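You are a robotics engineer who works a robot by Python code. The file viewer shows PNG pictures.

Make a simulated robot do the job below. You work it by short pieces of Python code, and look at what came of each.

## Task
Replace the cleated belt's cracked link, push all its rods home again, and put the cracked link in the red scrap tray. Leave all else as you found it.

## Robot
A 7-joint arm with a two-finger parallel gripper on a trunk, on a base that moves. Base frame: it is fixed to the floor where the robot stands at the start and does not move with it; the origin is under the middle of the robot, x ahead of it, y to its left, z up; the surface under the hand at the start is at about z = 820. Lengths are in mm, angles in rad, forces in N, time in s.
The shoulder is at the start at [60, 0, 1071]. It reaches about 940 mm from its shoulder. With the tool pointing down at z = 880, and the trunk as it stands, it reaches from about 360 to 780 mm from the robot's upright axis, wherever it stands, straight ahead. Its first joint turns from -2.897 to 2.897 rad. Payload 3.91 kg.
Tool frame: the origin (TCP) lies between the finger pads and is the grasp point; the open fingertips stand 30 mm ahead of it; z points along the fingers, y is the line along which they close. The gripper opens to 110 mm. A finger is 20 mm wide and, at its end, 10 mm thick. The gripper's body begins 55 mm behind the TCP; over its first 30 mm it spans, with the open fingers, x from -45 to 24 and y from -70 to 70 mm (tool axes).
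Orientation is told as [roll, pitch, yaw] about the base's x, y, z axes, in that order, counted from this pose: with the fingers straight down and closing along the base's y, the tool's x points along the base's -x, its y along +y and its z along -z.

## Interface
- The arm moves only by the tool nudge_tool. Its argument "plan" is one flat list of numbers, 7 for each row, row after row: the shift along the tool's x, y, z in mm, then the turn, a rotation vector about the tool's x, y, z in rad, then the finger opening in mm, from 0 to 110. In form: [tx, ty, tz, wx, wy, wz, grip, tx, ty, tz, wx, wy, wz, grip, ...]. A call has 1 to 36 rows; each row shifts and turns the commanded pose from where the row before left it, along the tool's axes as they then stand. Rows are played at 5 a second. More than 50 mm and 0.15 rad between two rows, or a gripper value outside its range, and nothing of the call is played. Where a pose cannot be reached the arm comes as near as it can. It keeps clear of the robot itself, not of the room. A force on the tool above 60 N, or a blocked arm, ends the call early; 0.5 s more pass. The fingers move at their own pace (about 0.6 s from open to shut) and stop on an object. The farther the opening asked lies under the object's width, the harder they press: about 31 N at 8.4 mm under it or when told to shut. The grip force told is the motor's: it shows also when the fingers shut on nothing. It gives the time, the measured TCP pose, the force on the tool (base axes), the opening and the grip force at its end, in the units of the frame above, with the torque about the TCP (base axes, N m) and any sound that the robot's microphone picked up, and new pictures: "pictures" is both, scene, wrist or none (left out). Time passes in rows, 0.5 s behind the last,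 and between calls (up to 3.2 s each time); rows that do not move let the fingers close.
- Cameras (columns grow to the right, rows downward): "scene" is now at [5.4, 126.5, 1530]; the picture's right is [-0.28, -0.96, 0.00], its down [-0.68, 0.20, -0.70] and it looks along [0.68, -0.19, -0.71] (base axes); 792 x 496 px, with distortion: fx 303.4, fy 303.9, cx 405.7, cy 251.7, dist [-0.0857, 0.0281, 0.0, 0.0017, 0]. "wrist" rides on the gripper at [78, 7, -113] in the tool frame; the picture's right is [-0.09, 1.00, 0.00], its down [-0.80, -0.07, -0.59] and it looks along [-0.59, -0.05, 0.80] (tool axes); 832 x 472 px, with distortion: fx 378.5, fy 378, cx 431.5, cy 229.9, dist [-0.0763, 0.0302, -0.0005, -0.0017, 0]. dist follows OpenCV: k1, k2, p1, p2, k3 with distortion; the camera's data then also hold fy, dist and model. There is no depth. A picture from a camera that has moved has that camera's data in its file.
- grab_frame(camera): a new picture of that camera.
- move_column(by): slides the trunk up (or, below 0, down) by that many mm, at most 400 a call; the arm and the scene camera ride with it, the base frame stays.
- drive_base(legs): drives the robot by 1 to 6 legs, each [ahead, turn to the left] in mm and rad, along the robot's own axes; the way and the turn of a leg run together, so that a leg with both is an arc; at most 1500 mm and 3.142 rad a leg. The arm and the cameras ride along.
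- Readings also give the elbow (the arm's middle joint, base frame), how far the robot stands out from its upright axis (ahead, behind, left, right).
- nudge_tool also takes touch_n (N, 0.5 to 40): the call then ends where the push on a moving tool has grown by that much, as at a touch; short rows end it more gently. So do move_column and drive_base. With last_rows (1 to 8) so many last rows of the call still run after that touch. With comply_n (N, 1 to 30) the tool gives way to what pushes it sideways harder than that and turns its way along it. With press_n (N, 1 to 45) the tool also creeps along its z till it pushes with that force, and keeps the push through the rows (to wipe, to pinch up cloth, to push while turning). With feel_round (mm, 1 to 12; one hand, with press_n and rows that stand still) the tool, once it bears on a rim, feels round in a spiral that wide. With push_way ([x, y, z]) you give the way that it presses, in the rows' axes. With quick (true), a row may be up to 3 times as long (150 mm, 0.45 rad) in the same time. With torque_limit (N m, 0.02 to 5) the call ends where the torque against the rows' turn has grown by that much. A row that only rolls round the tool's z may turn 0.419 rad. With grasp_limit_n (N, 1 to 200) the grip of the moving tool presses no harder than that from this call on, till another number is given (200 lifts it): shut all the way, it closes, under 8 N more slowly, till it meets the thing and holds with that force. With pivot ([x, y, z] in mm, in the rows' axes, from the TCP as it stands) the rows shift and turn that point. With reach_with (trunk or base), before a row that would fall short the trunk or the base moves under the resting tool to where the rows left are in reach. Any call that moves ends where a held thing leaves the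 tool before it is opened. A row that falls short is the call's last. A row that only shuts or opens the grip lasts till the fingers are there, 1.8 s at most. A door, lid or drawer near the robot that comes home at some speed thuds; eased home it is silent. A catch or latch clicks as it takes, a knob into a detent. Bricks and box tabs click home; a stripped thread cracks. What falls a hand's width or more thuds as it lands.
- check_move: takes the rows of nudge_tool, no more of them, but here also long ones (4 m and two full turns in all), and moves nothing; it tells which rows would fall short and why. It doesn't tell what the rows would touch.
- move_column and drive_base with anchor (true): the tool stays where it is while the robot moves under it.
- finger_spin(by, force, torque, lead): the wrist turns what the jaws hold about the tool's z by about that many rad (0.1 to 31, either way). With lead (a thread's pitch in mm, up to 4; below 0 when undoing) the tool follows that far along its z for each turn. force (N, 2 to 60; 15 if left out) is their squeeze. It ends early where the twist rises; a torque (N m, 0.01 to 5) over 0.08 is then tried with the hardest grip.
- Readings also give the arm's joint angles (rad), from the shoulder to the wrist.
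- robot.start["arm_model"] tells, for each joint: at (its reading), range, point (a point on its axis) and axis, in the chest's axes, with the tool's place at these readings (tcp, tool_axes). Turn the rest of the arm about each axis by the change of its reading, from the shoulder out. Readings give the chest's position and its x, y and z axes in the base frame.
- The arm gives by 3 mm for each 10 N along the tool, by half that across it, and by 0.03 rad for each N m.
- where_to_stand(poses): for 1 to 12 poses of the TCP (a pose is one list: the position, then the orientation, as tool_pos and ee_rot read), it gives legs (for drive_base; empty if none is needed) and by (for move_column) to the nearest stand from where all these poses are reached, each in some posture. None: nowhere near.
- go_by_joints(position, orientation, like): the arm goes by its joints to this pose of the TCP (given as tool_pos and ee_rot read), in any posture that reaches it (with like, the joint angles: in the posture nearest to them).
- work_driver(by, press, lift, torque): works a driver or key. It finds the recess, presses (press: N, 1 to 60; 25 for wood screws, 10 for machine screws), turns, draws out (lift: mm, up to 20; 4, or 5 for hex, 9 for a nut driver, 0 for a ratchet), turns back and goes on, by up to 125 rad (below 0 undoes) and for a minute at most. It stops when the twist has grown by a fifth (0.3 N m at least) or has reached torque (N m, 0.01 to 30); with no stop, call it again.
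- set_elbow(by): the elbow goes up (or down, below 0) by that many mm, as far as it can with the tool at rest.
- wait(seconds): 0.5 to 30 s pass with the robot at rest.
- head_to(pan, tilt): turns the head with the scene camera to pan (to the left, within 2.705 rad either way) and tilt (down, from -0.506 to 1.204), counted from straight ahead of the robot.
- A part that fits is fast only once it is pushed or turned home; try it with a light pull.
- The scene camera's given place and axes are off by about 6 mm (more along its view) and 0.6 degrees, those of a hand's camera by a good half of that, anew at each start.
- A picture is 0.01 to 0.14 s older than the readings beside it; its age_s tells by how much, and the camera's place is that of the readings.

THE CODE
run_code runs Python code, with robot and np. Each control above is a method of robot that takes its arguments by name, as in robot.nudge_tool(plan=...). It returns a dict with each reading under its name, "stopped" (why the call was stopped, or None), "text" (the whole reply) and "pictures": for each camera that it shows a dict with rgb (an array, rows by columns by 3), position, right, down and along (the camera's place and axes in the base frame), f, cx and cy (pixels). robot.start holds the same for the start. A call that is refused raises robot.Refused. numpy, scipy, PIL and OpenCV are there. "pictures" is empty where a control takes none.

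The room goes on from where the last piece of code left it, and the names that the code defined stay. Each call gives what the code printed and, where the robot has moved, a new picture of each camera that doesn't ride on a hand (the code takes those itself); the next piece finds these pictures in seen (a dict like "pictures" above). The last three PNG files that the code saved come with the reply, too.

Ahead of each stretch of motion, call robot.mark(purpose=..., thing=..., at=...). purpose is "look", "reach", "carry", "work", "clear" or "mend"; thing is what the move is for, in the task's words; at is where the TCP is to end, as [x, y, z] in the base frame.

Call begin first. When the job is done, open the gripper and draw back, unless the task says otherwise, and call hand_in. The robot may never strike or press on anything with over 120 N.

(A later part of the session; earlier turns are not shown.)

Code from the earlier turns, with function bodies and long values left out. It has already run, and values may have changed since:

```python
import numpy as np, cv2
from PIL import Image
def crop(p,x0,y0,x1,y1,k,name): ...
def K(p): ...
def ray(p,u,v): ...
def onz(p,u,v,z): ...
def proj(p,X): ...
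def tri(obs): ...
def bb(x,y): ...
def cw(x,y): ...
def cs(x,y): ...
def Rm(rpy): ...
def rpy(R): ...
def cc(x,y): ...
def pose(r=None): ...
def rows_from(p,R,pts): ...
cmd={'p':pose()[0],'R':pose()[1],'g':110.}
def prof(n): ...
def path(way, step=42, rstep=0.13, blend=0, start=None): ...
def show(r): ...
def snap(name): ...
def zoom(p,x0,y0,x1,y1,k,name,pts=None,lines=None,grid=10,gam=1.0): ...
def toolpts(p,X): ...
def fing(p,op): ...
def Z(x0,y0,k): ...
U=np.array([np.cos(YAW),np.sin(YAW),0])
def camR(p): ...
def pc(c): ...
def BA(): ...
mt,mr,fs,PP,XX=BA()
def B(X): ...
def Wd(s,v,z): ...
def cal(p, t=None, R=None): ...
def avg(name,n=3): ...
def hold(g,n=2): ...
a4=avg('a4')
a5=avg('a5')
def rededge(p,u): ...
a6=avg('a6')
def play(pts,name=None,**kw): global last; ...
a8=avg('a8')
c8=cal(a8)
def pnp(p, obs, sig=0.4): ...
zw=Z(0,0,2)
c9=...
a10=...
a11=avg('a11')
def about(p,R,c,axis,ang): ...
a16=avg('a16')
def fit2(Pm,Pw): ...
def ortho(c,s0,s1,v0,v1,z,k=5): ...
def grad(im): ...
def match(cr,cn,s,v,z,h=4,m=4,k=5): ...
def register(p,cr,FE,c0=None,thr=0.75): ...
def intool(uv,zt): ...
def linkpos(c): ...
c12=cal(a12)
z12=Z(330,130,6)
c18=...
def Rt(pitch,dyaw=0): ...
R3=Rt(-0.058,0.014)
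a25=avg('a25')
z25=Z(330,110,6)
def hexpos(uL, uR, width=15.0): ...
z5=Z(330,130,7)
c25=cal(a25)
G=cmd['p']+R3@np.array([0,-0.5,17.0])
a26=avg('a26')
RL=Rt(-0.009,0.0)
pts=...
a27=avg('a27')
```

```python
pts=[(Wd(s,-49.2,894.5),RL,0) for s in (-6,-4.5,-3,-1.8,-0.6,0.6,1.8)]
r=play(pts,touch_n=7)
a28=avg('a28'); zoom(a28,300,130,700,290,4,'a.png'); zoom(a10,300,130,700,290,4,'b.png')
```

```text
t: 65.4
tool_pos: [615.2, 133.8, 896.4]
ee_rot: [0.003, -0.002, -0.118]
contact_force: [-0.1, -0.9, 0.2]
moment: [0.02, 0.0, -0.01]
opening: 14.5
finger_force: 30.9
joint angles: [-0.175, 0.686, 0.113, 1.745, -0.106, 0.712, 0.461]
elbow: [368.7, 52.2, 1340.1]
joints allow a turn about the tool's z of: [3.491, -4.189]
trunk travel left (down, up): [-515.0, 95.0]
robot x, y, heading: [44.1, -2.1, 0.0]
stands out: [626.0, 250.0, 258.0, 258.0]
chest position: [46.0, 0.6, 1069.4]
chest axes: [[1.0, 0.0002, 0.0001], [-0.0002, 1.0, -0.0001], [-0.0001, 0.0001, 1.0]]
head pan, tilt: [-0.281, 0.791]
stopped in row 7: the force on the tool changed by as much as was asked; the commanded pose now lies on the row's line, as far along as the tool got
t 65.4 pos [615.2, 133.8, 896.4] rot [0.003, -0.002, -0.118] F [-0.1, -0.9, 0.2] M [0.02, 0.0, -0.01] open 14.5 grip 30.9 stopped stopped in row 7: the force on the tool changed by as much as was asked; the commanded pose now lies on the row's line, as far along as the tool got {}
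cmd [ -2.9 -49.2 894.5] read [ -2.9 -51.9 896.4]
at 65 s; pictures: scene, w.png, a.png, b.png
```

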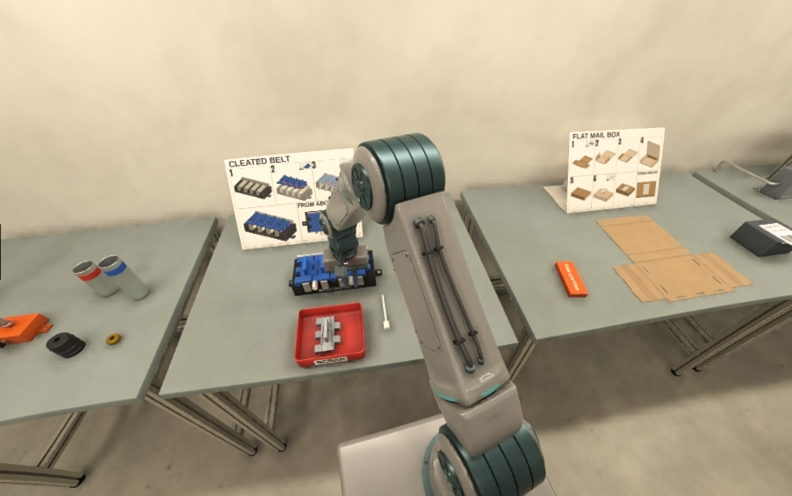

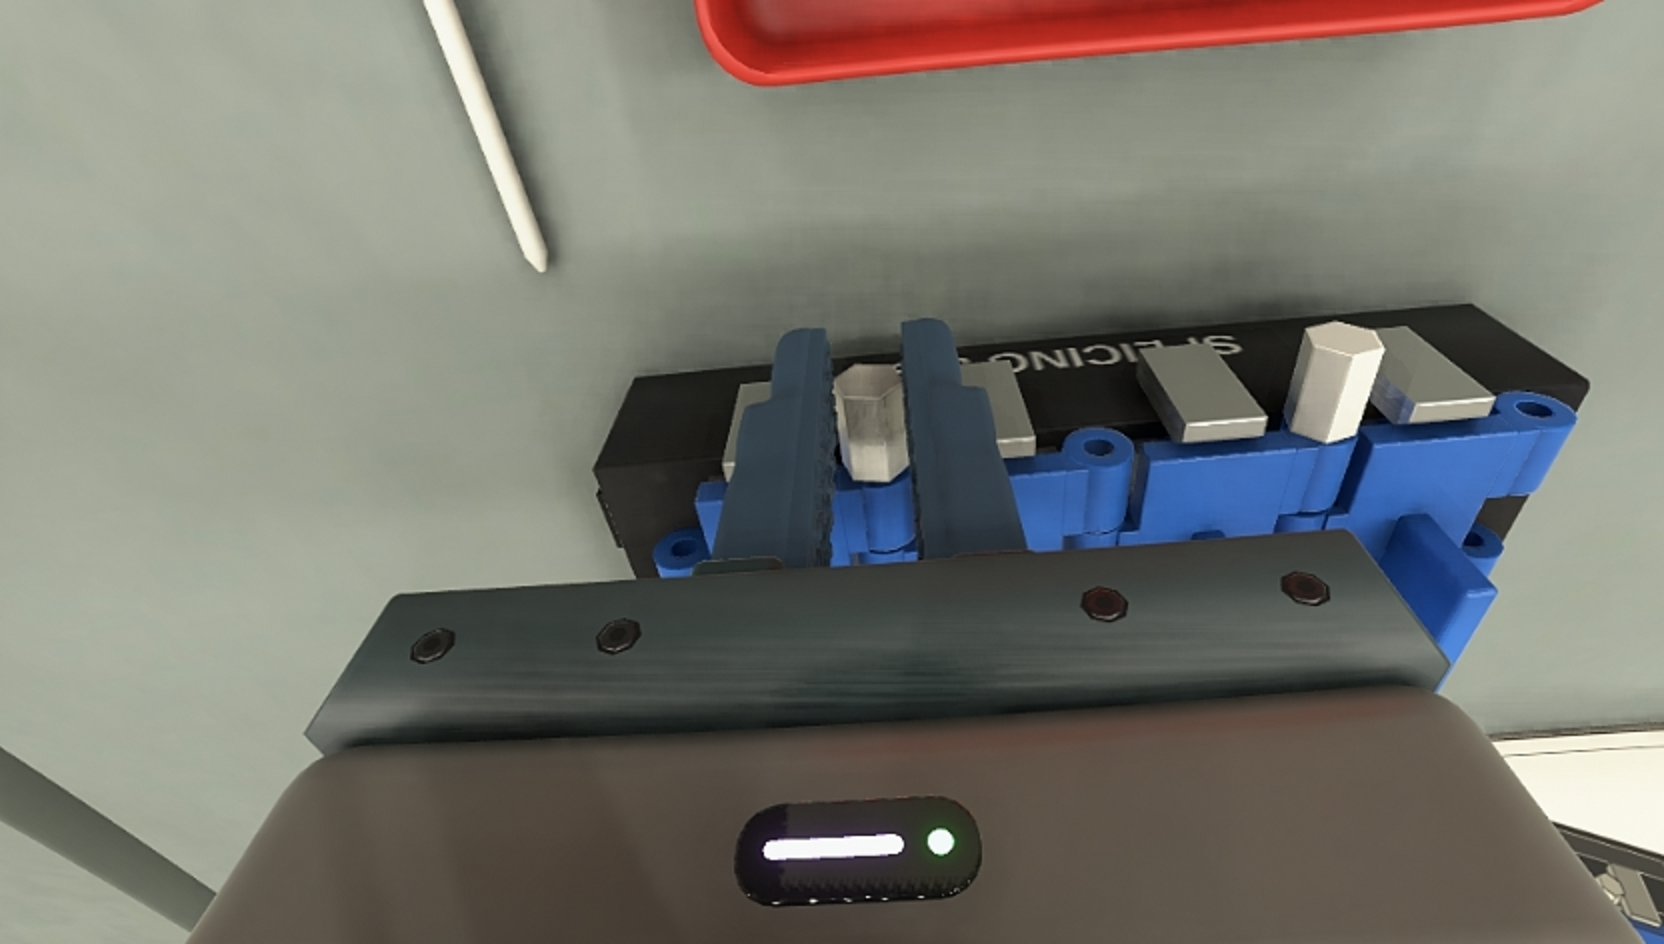

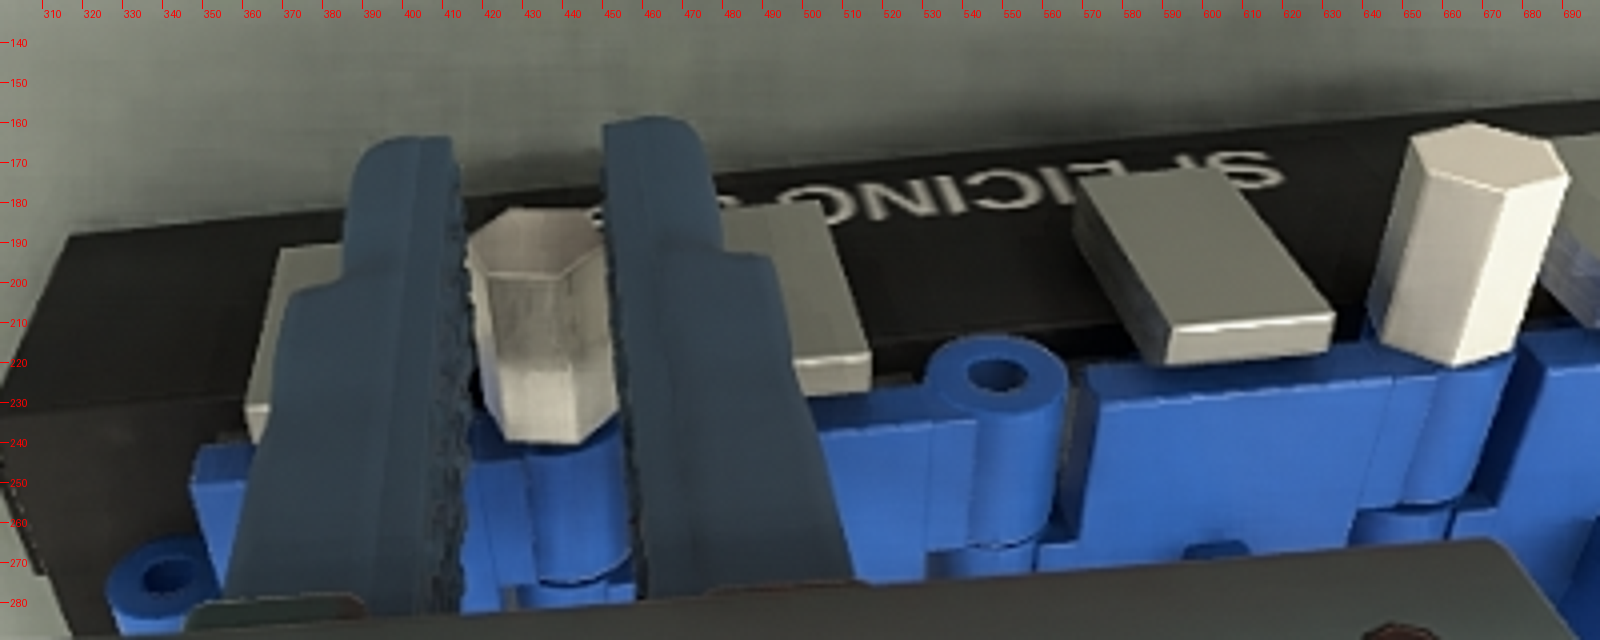

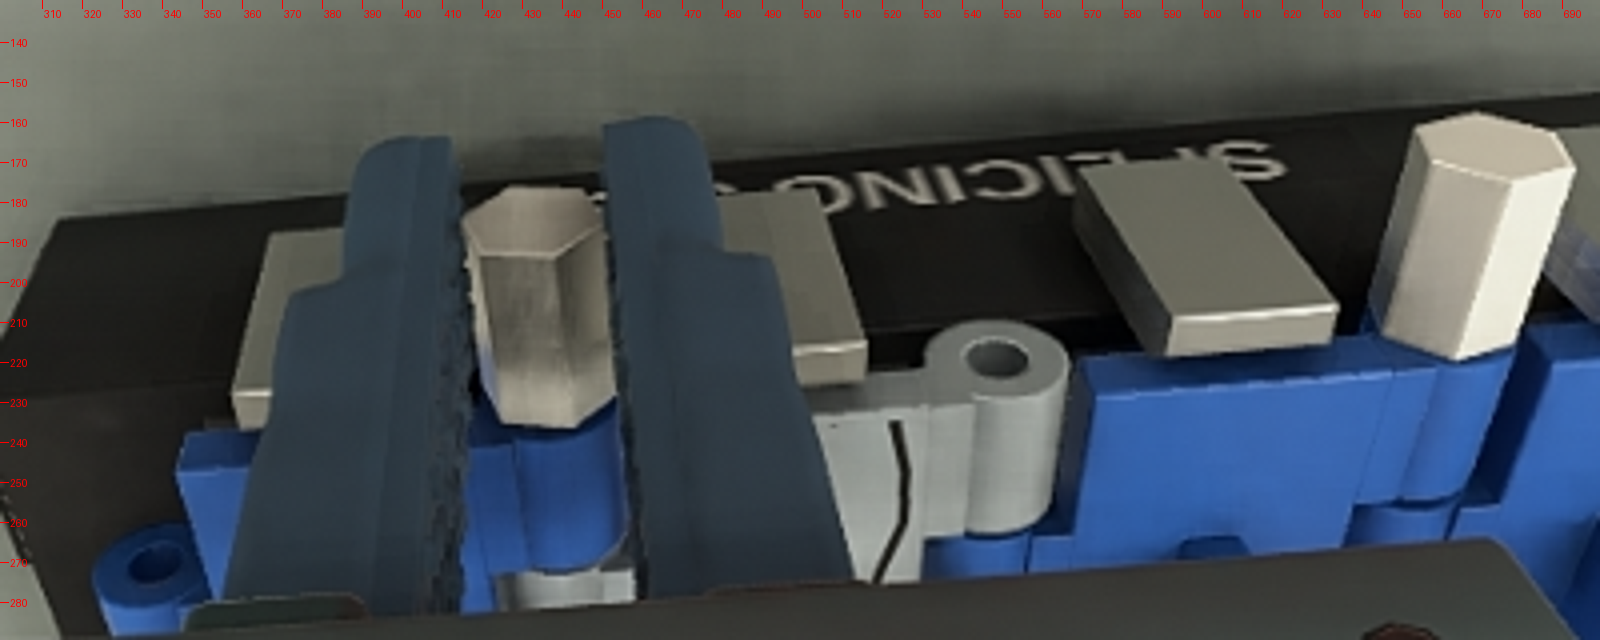

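```python
robot.mark(purpose='clear',thing='rod on the right of the new link',at=list(Wd(-6,-49.2,920)))
r=play(hold(26,2)+[(Wd(-4,-49.2,902),RL,26),(Wd(-8,-49.4,916),RL,26)])
robot.mark(purpose='reach',thing='loose rod',at=list(Wd(-135.8,-135.5,851.7)))
R2=Rt(0.038,0.002)
r=play(path([(Wd(-115,-130,925),R2,28),(Wd(-135,-135.5,874),R2,28)],step=34,blend=30))
a29=avg('a29'); zoom(a29,330,110,540,290,6,'a.png')
```

```text
t 66.6 pos [610.0, 136.0, 918.9] rot [0.001, -0.011, -0.11] F [-0.1, 0.3, 0.2] M [0.04, 0.01, 0.03] open 25.5 grip 0.1 stopped None {}
cmd [ -8.  -49.4 916. ] read [ -8.3 -50.3 918.9]
t 68.6 pos [474.5, 64.1, 873.7] rot [0.0, 0.039, -0.111] F [-0.6, -0.2, 0.0] M [0.0, 0.04, 0.0] open 27.6 grip 0.0 stopped None {}
cmd [-135.  -135.5  874. ] read [-134.6 -137.3  873.7]
at 69 s; pictures: scene, w.png, a.png
```

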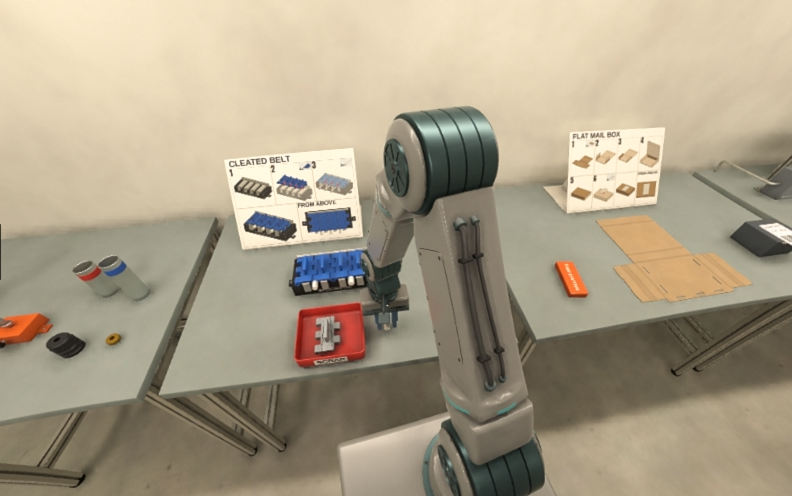

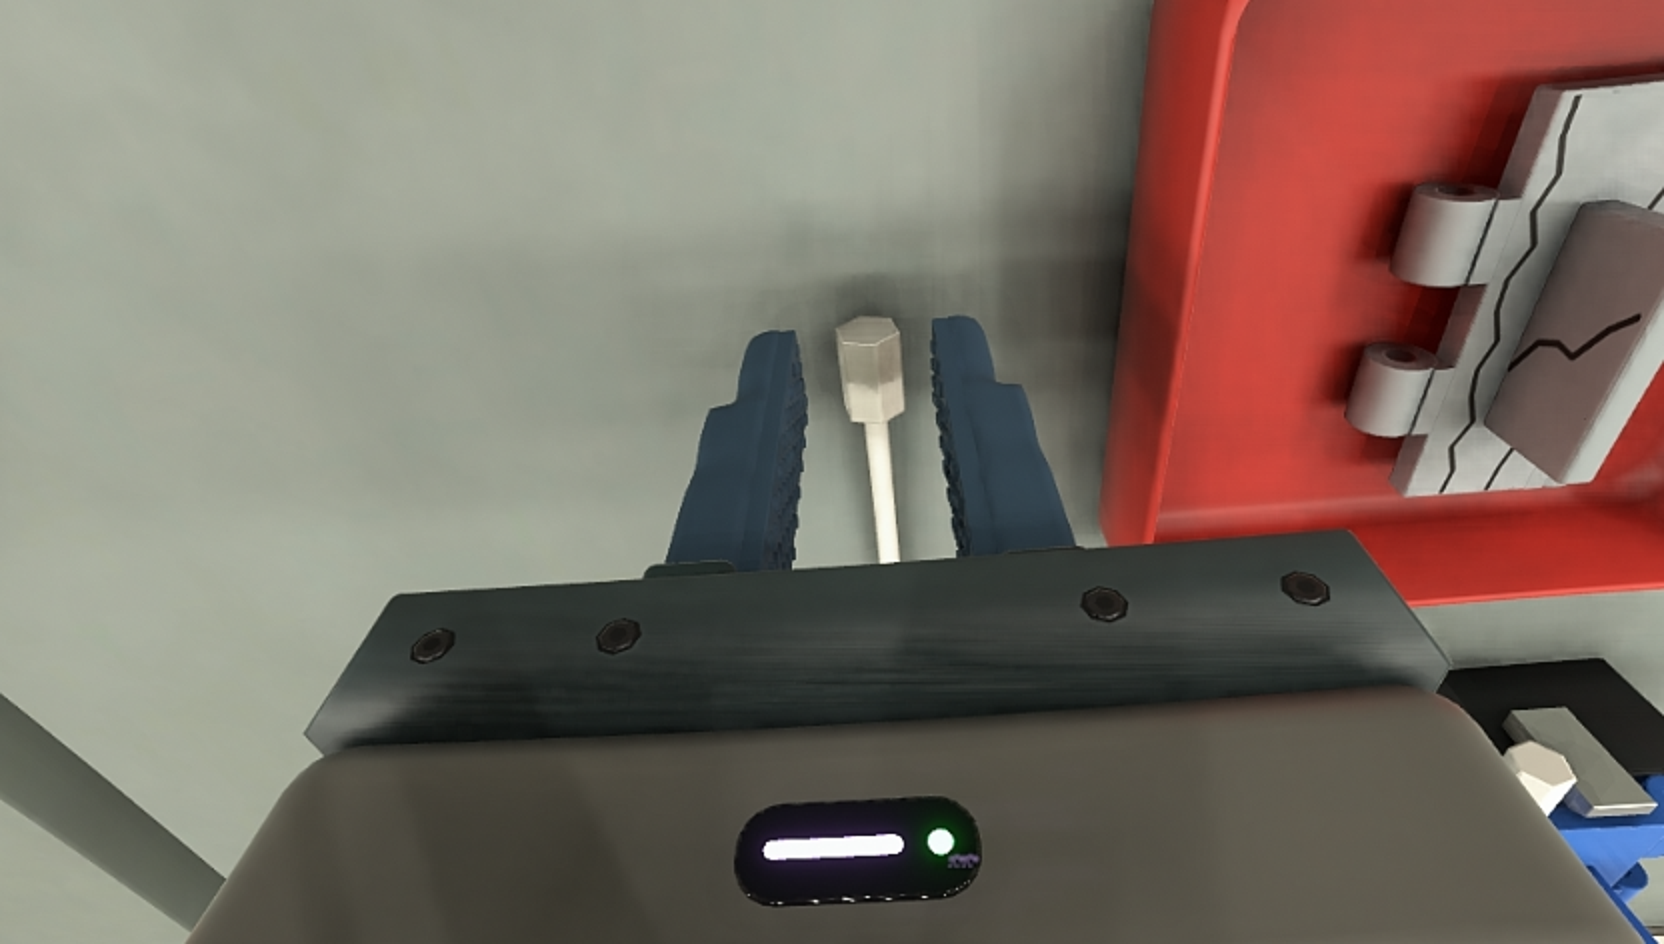

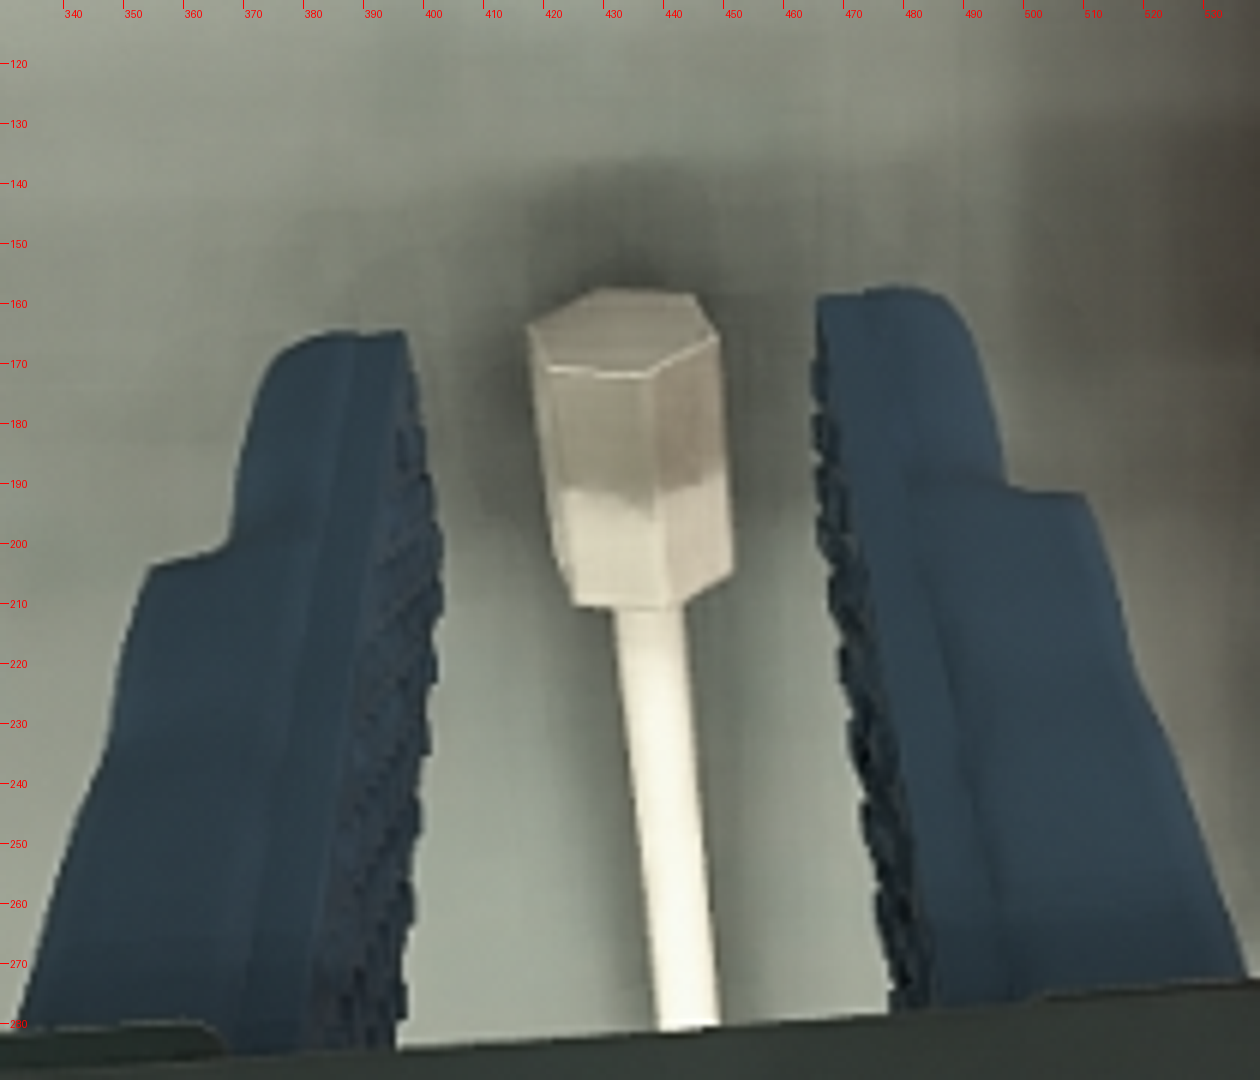

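```python
def tile(items,name,k=14,h=22):
    ims=[]
    for p,u,v in items:
        zoom(p,u-h,v-h,u+h,v+h,k,'t.png',grid=5); ims.append(np.array(Image.open('t.png')))
    n=len(ims)//2; Image.fromarray(np.vstack([np.hstack(ims[:n]),np.hstack(ims[n:])])).save(name)
tile([(a8,392,75),(a11,231,52),(a25,244,48),(a8,416,232),(a11,306,240),(a25,312,225)],'a.png',k=12)
import os; os.remove('t.png')
```

```text
at 69 s; pictures: a.png
```

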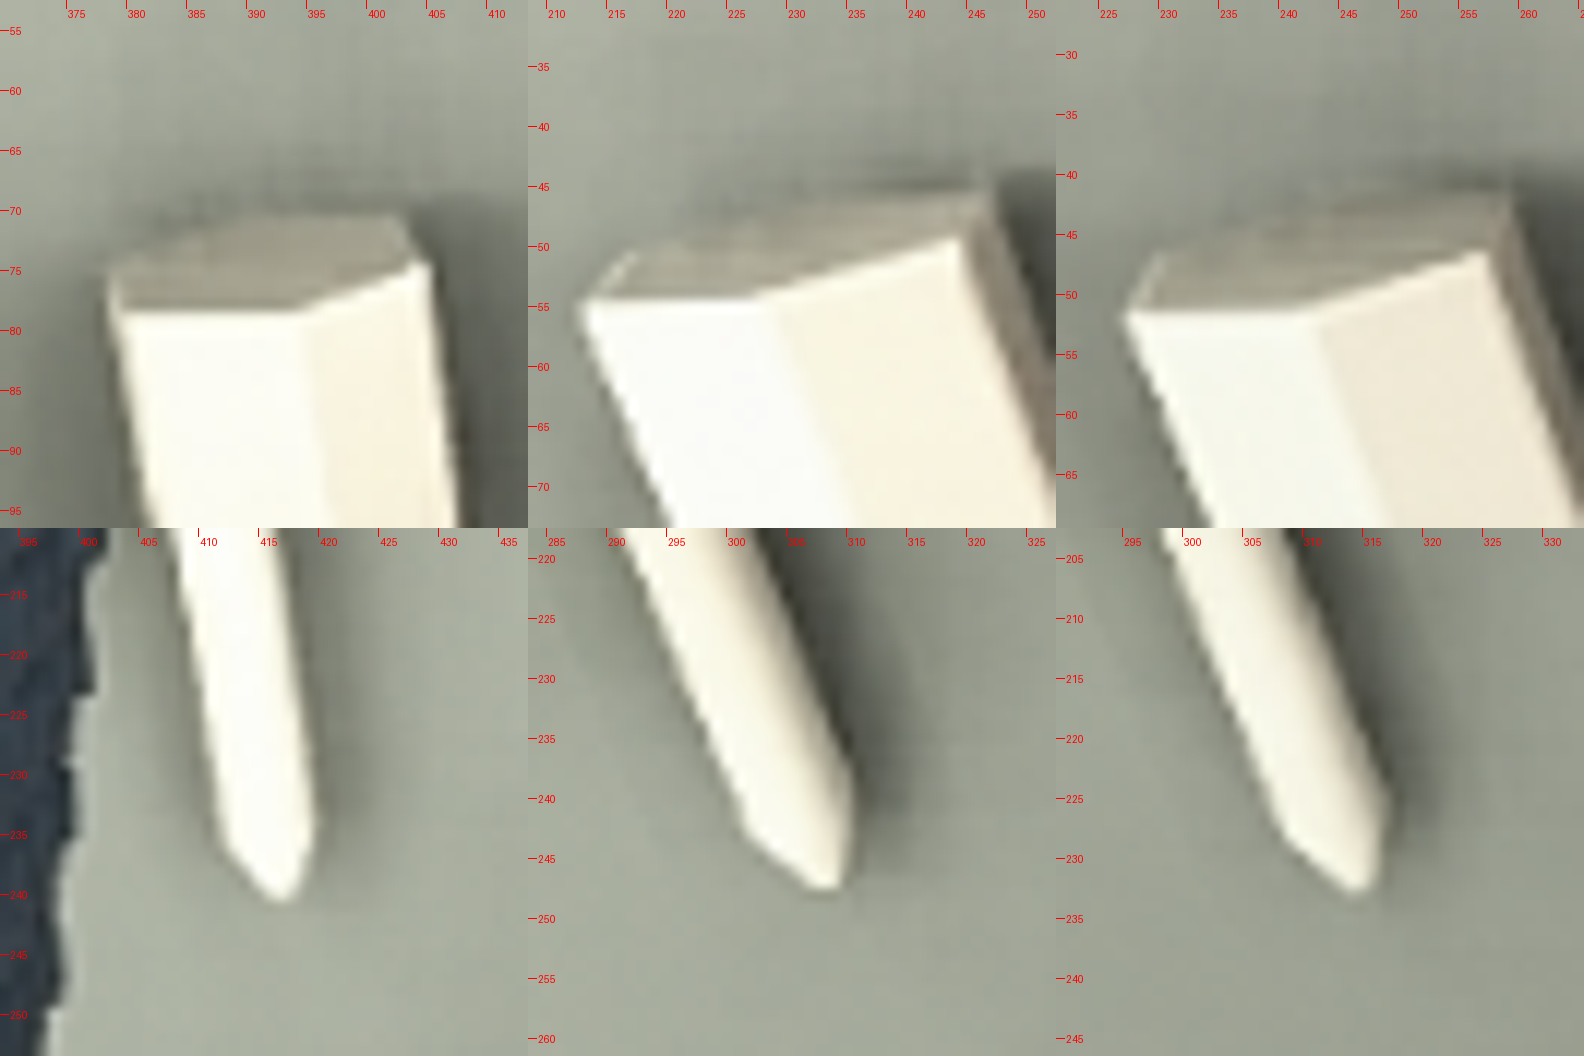

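```python
def T_(u,v,col,row): return lambda x,y:(u-22+(x-528*col)/12-.5,v-22+(y-528*row)/12-.5)
c11=cal(a11); c29=cal(a29); z29=Z(330,110,6)
e8=T_(392,75,0,0)((121+402)/2,(314+214)/2); e11=T_(231,52,1,0)((580+988)/2,(303+190)/2); e25=T_(244,48,2,0)((1123+1510)/2,(315+190)/2)
t8=T_(416,232,0,1)(280,893); t11=T_(306,240,1,1)(823,882); t25=T_(312,225,2,1)(1357,887)
for cams in ([0,1],[0,2],[0,1,2]):
    E,re=tri([[(c8,*e8),(c11,*e11),(c25,*e25)][i] for i in cams]); Tp,rt=tri([[(c8,*t8),(c11,*t11),(c25,*t25)][i] for i in cams])
    d=B(Tp)-B(E); print(B(E).round(1),B(Tp).round(1),np.linalg.norm(d).round(1),'pitch',(-d[2]/d[0]).round(4),'yaw',(d[1]/d[0]).round(4))
print('tcp',B(c29['tcp'][0]),rpy(c29['tcp'][1]))
print(hexpos(z29(527,324),z29(719,337),15.4))
for zt in (45,46.5,48): print(intool(z29(623,331),zt).round(2),intool(z29(689,1028),zt).round(2))
```

```text
[-137.5 -135.6  829.7] [ -17.7 -135.1  823.6] 119.9 pitch 0.0509 yaw 0.0049
[-136.9 -135.9  828.2] [ -16.2 -135.2  822. ] 120.8 pitch 0.0515 yaw 0.0051
[-137.2 -135.7  829.2] [ -17.1 -135.1  823. ] 120.2 pitch 0.0516 yaw 0.0049
tcp [-134.814 -136.556  874.406] [ 0.     0.039 -0.111]
[-0.85  0.25 48.62]
[ 0.93  0.35 45.  ] [-75.02   0.25  45.  ]
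[ 0.17  0.3  46.5 ] [-76.48   0.2   46.5 ]
[-0.59  0.25 48.  ] [-77.95   0.15  48.  ]
at 69 s; pictures: none, as the robot has not moved
```

```python
Hc=cmd['p']+R2@np.array([0.4,0.3,46.0])   # head end centre in commanded coordinates
R2b=Rt(0.050,0.002)
G=Hc-R2b@np.array([0.4,0,24.2]); print(B(G))
r=play(path([(G,R2b,24)],step=9)+[(G,R2b,24)],touch_n=4)
if not r['stopped']: r=play(hold(0,3))
a30=avg('a30'); zoom(a30,330,130,540,290,6,'a.png'); zoom(a6,330,130,540,290,6,'b.png')
```

```text
[-135.539 -135.201  852.198]
t 69.9 pos [473.0, 64.5, 852.3] rot [0.003, 0.048, -0.111] F [0.4, 0.1, -0.1] M [0.0, -0.03, 0.01] open 24.7 grip 0.1 stopped None {}
cmd [-135.5 -135.2  852.2] read [-136.2 -137.   852.3]
t 70.9 pos [472.9, 64.4, 852.4] rot [0.001, 0.046, -0.111] F [-0.9, -0.4, 0.7] M [-0.01, 0.01, -0.03] open 14.7 grip 31.0 stopped None {}
cmd [-135.5 -135.2  852.2] read [-136.3 -137.1  852.4]
at 71 s; pictures: scene, w.png, a.png, b.png
```

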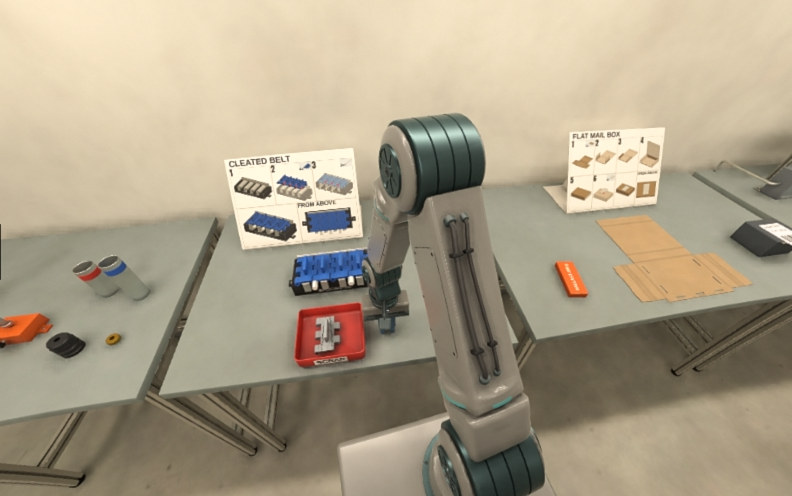

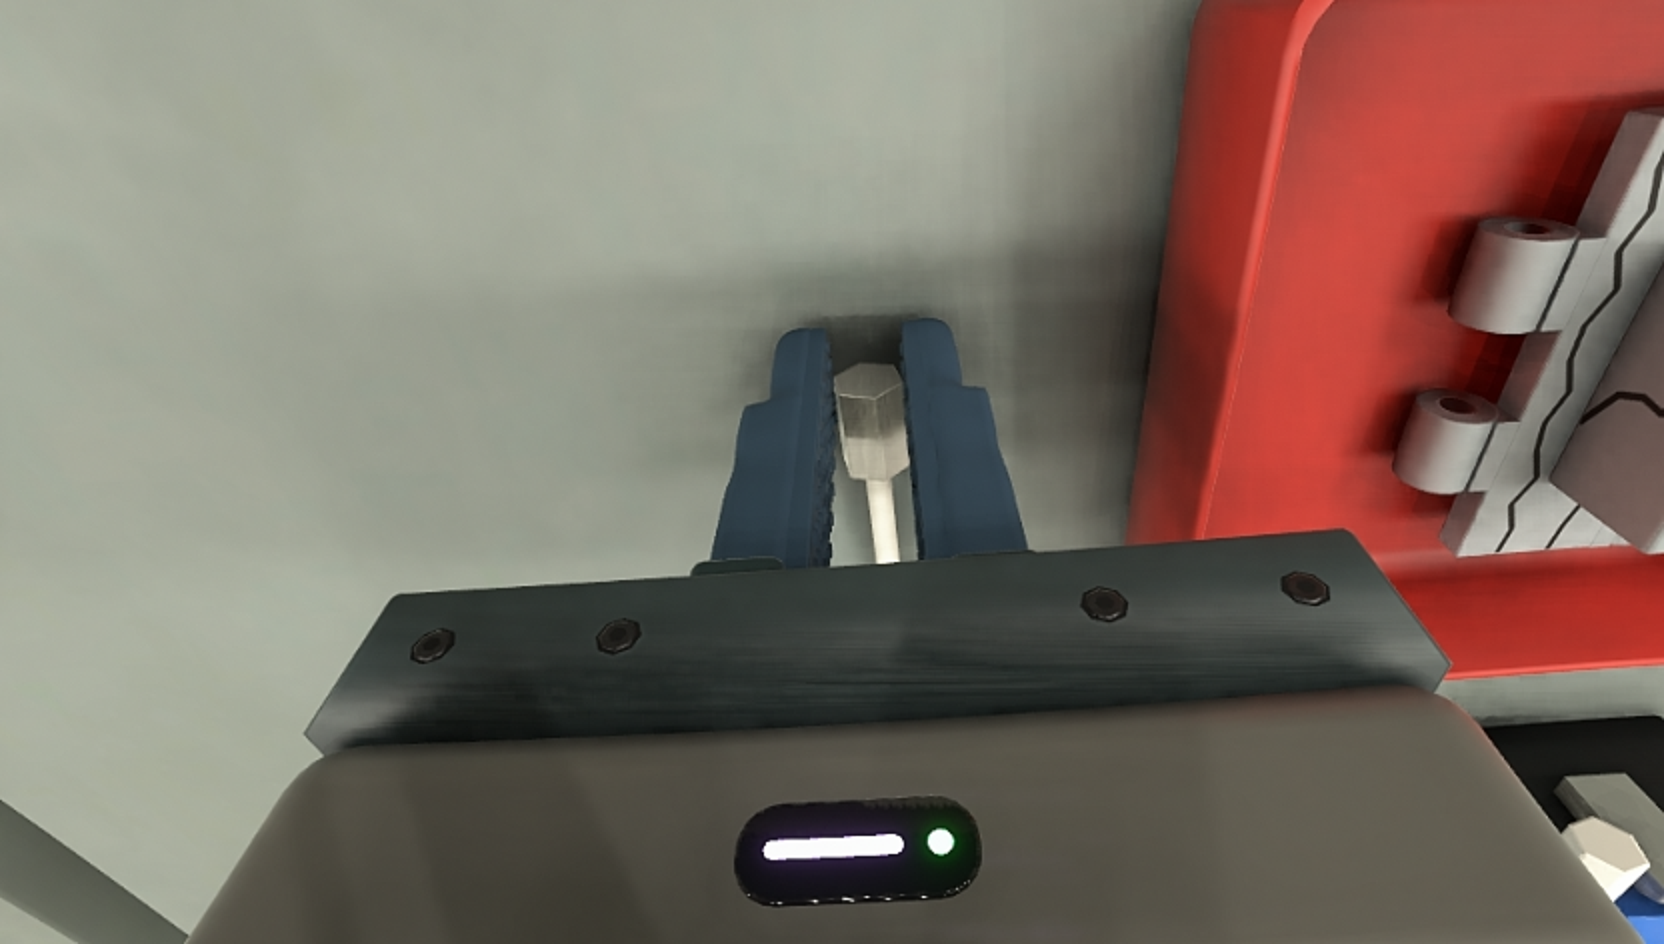

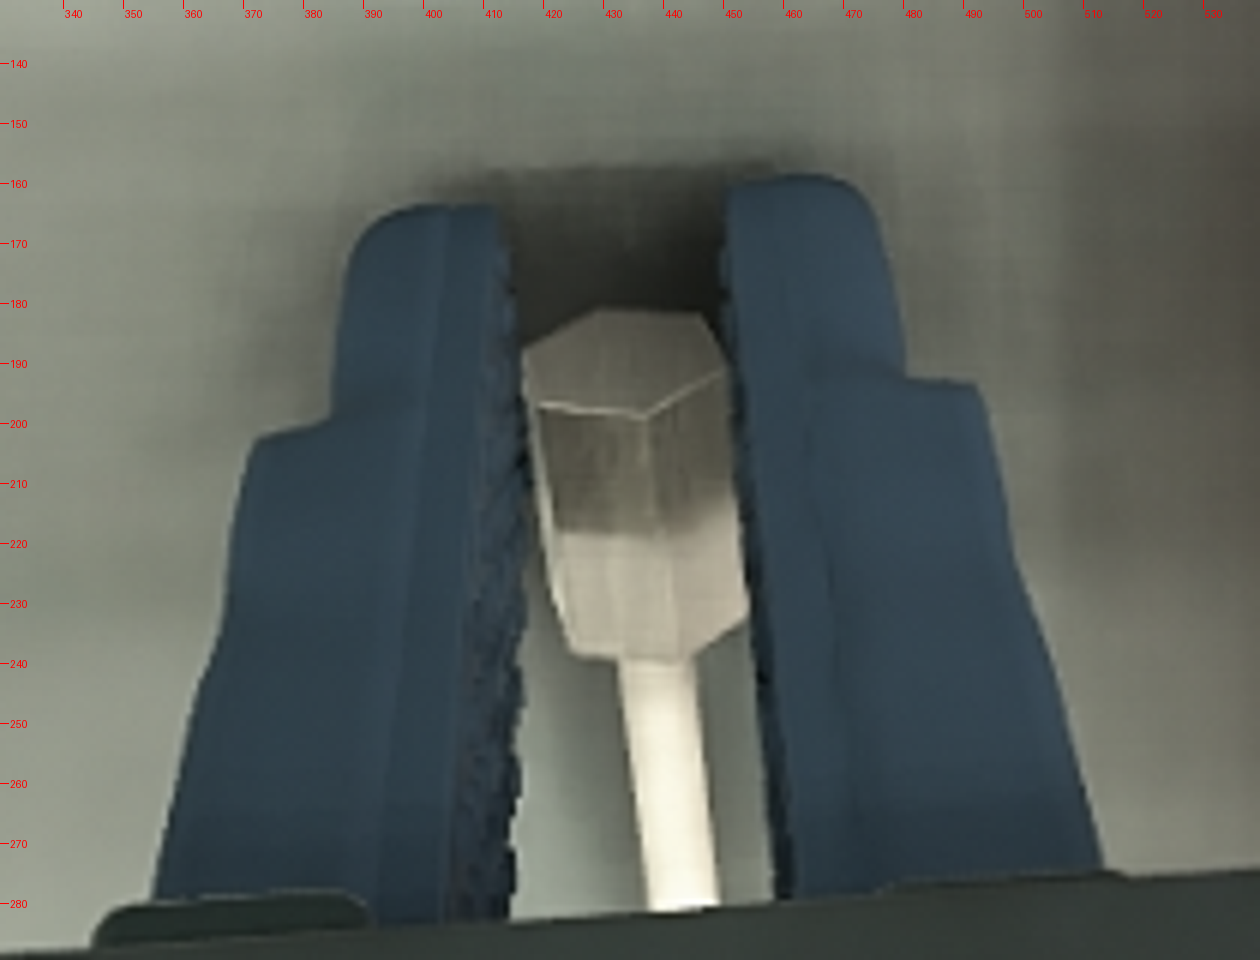

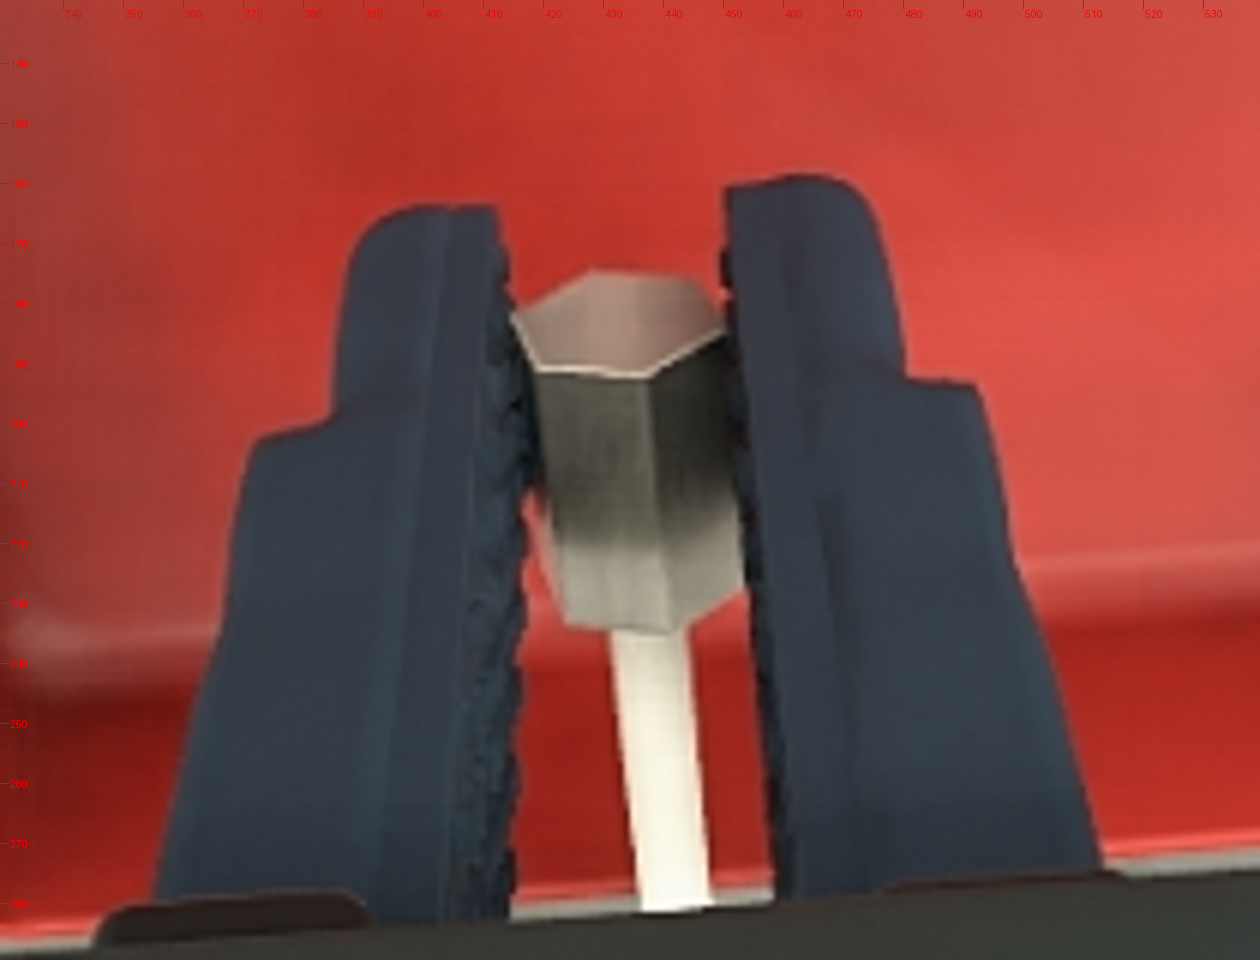

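```python
BORE=np.array([20.3,1.5,870.4])
def rodpose(stip,pitch,dv=0,dz=0):
    # TCP pose that puts the rod's tip at stip, on a line through the bore's mouth
    R=Rt(pitch-0.003,0); tip=Wd(stip,BORE[1]+dv,BORE[2]+dz+(BORE[0]+3-stip)*pitch*(stip<BORE[0]+3))
    return tip-R@np.array([-120,0.3,24.4]),R
pa,Ra=rodpose(-12,0.03); pb,Rb=rodpose(12,0.03); print(B(pa),B(pb))
robot.mark(purpose='carry',thing='loose rod',at=list(pb))
r=play(path([(Wd(-135.5,-133,912),Ra,0),(pa+np.array([0,0,14]),Ra,0),(pa+8*U,Ra,0),(pb,Rb,0)],step=30,blend=22))
a31=avg('a31'); zoom(a31,330,130,540,290,6,'a.png'); c31=cal(a31); print(B(c31['tcp'][0]),rpy(c31['tcp'][1]))
```

```text
[-131.298    1.2    899.09 ] [-107.298    1.2    898.37 ]
t 73.3 pos [516.8, 196.2, 899.4] rot [0.003, 0.033, -0.111] F [0.4, -0.4, -0.2] M [0.0, 0.03, 0.0] open 14.7 grip 31.5 stopped None {}
cmd [-107.3    1.2  898.4] read [-107.8   -1.2  899.4]
[-107.607   -0.246  899.338] [ 0.003  0.031 -0.112]
at 73 s; pictures: scene, w.png, a.png
```

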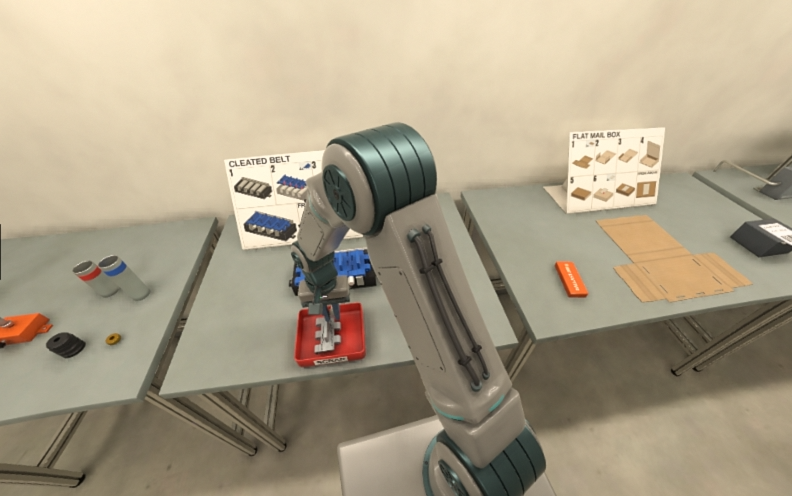

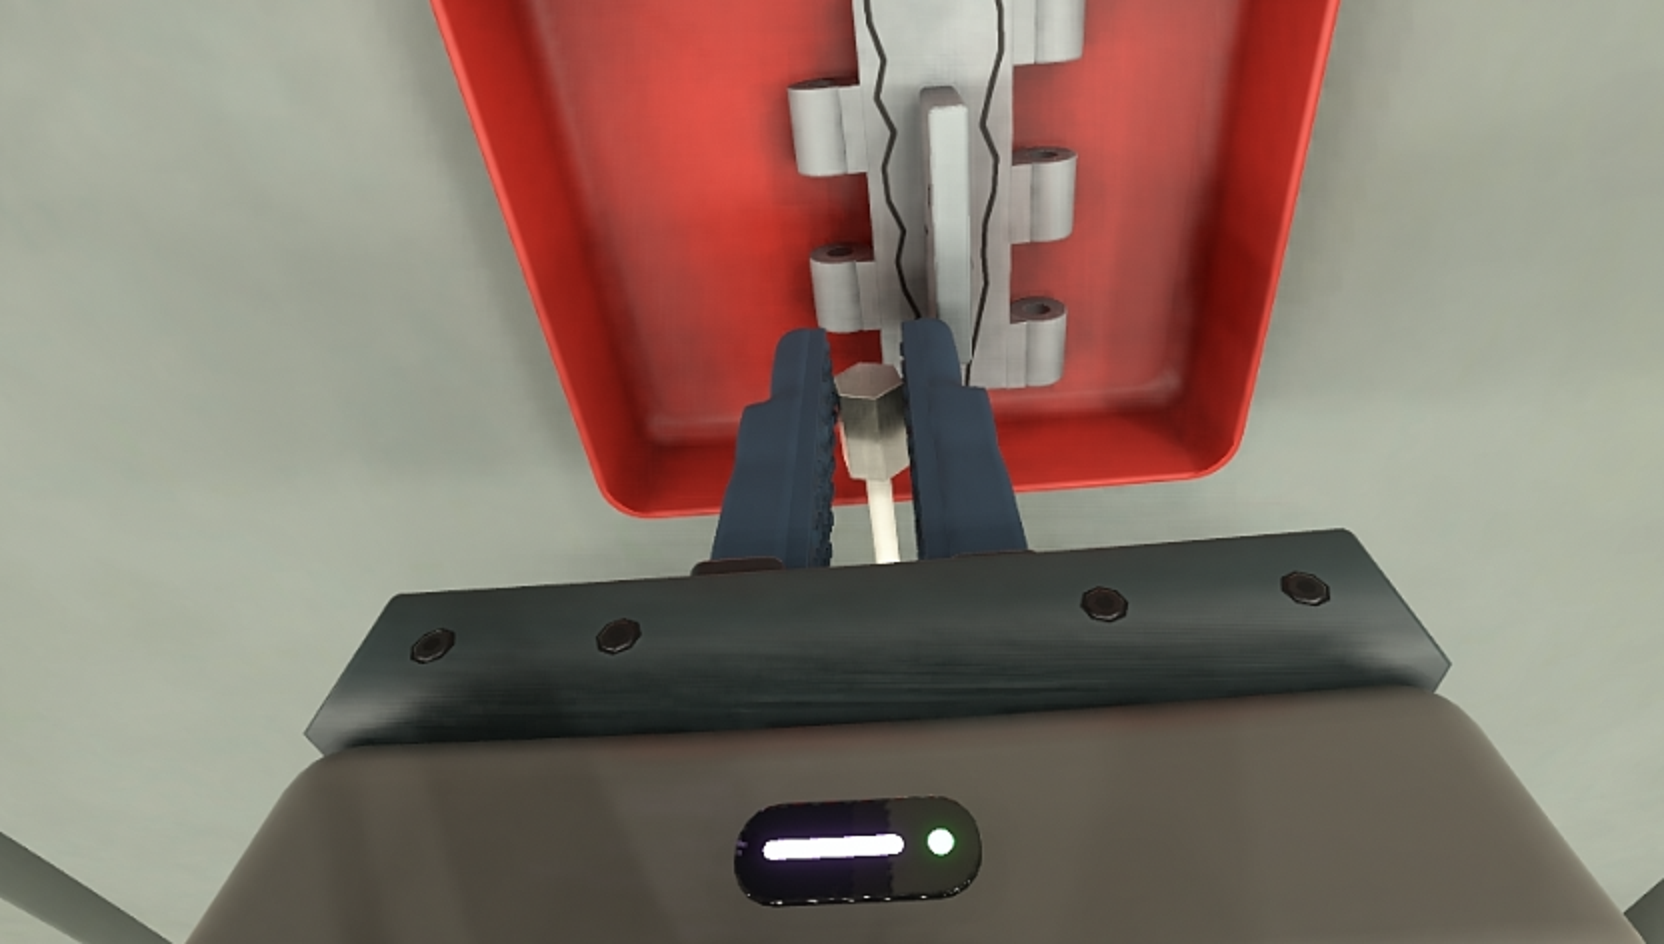

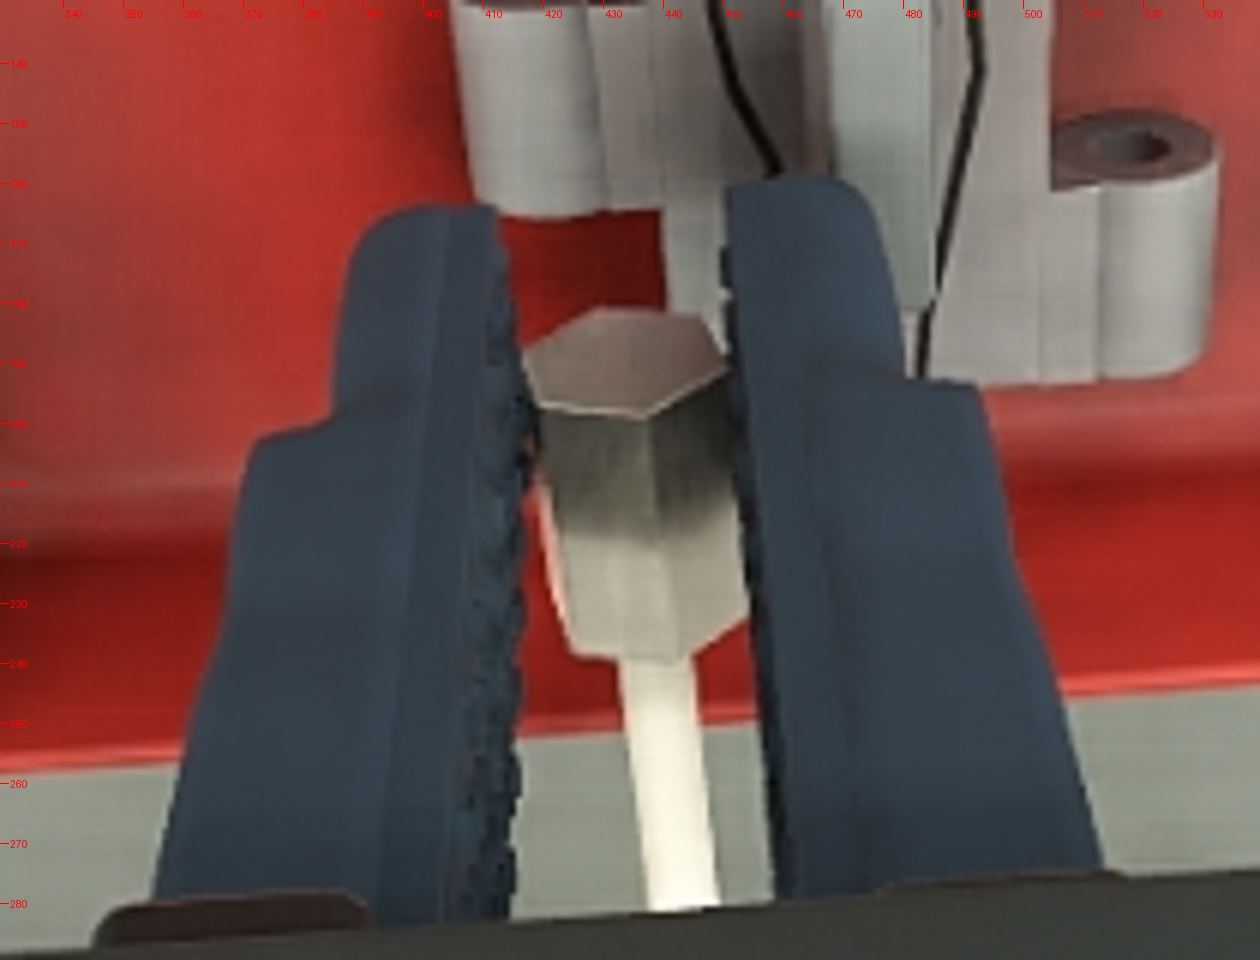

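```python
c5=pnp(a5,[(XX['bFRb'],zw(510,491)),(XX['bFLb'],zw(1269,431)),(XX['p4bR'],zw(588,513)),(XX['p1bL'],zw(1186,466)),(XX['h1'],zw(1090,498))])
FT=[(-63,-70,855.3),(-63,96,855.3),(-66,-71,855.3),(-66,98,855.3)]
def pnp_quiet(*a,**k): return pnp(*a,**k)
c31r=cal(a31)
for s,v,z in FT: print(np.round(match(c5,c31r,s,v,z,h=8),2))
t,R=c31['tcp']
z30=Z(330,130,6)
e=intool(z30(627,361),24.0); sh=intool(z30(684,908),24.2); print(e,sh)
d=(sh-e)/(e[0]-sh[0]); tipT=e+120*d; print('tip in tool',tipT,'tip',B(t+R@tipT))
e6=intool(z30(620,323),24.4); sh6=intool(z30(674,908),24.4); print(e6,sh6)
c28=pnp(a28,[(XX['bFRb'],zw(636,378)),(XX['bFRt'],zw(593,469)),(XX['bFLb'],zw(1472,304)),(XX['bFLt'],zw(1590,385)),(XX['p1tL'],zw(1493,398)),(XX['bore1'],zw(1535,410))])
print('bore',B(onz(c28,*Z(300,130,4)(997,374),870.4)))
```

```text
pnp shift [ 0.662  1.002  0.13  -0.002  0.001 -0.003] res [ 0.2 -0.  -0.7  0.3 -0.3 -0.1  0.1 -0.8  0.7  0.5]
[ 0.62 -2.6   0.94]
[ 0.58 -4.    0.88]
[ 0.63 -2.58  0.94]
[ 0.56 -4.    0.84]
[-0.251  0.309 24.   ] [-54.616   0.537  24.2  ]
tip in tool [-120.251    0.813   24.441] tip [ 11.837   0.974 871.231]
[ 2.645  0.069 24.4  ] [-54.728  -0.321  24.4  ]
pnp shift [-0.615  0.22   0.369 -0.002  0.    -0.003] res [-0.1 -0.5  0.   0.4  0.1  0.4 -0.1  0.1  0.8 -0.3 -0.6 -0.2]
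bore [ 20.062   1.355 870.4  ]
at 73 s; pictures: none, as the robot has not moved
```

```python
for nm,c in [('a4',cal(a4)),('a6',cal(a6)),('a9',c9),('a11',c11),('a12',c12),('a16',cal(a16)),('a18',c18),('a25',c25),('a26',cal(a26)),('a28',c28),('a31',c31)]:
    out=[]
    for s,v,z in FT[:2]:
        uv=proj(c,Wd(s,v,z))[0]
        out.append(np.round(match(c5,c,s,v,z,h=8,m=7),2) if 15<uv[0]<815 and 10<uv[1]<270 else None)
    print(nm,out)
Image.fromarray(np.vstack([ortho(c,-95,-45,-90,115,855.3,6) for c in (c5,cal(a6),c31)])).save('a.png')
```

```text
a4 [array([-1.01, -0.77,  0.96]), None]
a6 [None, array([-2.22,  1.7 ,  0.45])]
a9 [array([0.54, 1.79, 0.56]), None]
a11 [array([-5.28, -2.95,  0.12]), array([-0.01, -0.61,  0.92])]
a12 [array([1.35, 1.38, 0.24]), array([ 1.76, -2.87,  0.9 ])]
a16 [None, None]
a18 [array([-0.18, -1.43,  0.91]), array([ 0.84, -2.98,  0.95])]
a25 [array([1.66, 1.29, 0.31]), array([ 1.71, -4.06,  0.92])]
a26 [array([ 7.  , -2.76,  0.14]), array([ 2.16, -1.25,  0.9 ])]
a28 [array([-0.73, -1.05,  0.9 ]), None]
a31 [array([ 0.62, -2.6 ,  0.94]), array([ 0.92, -4.47,  0.95])]
at 73 s; pictures: a.png
```

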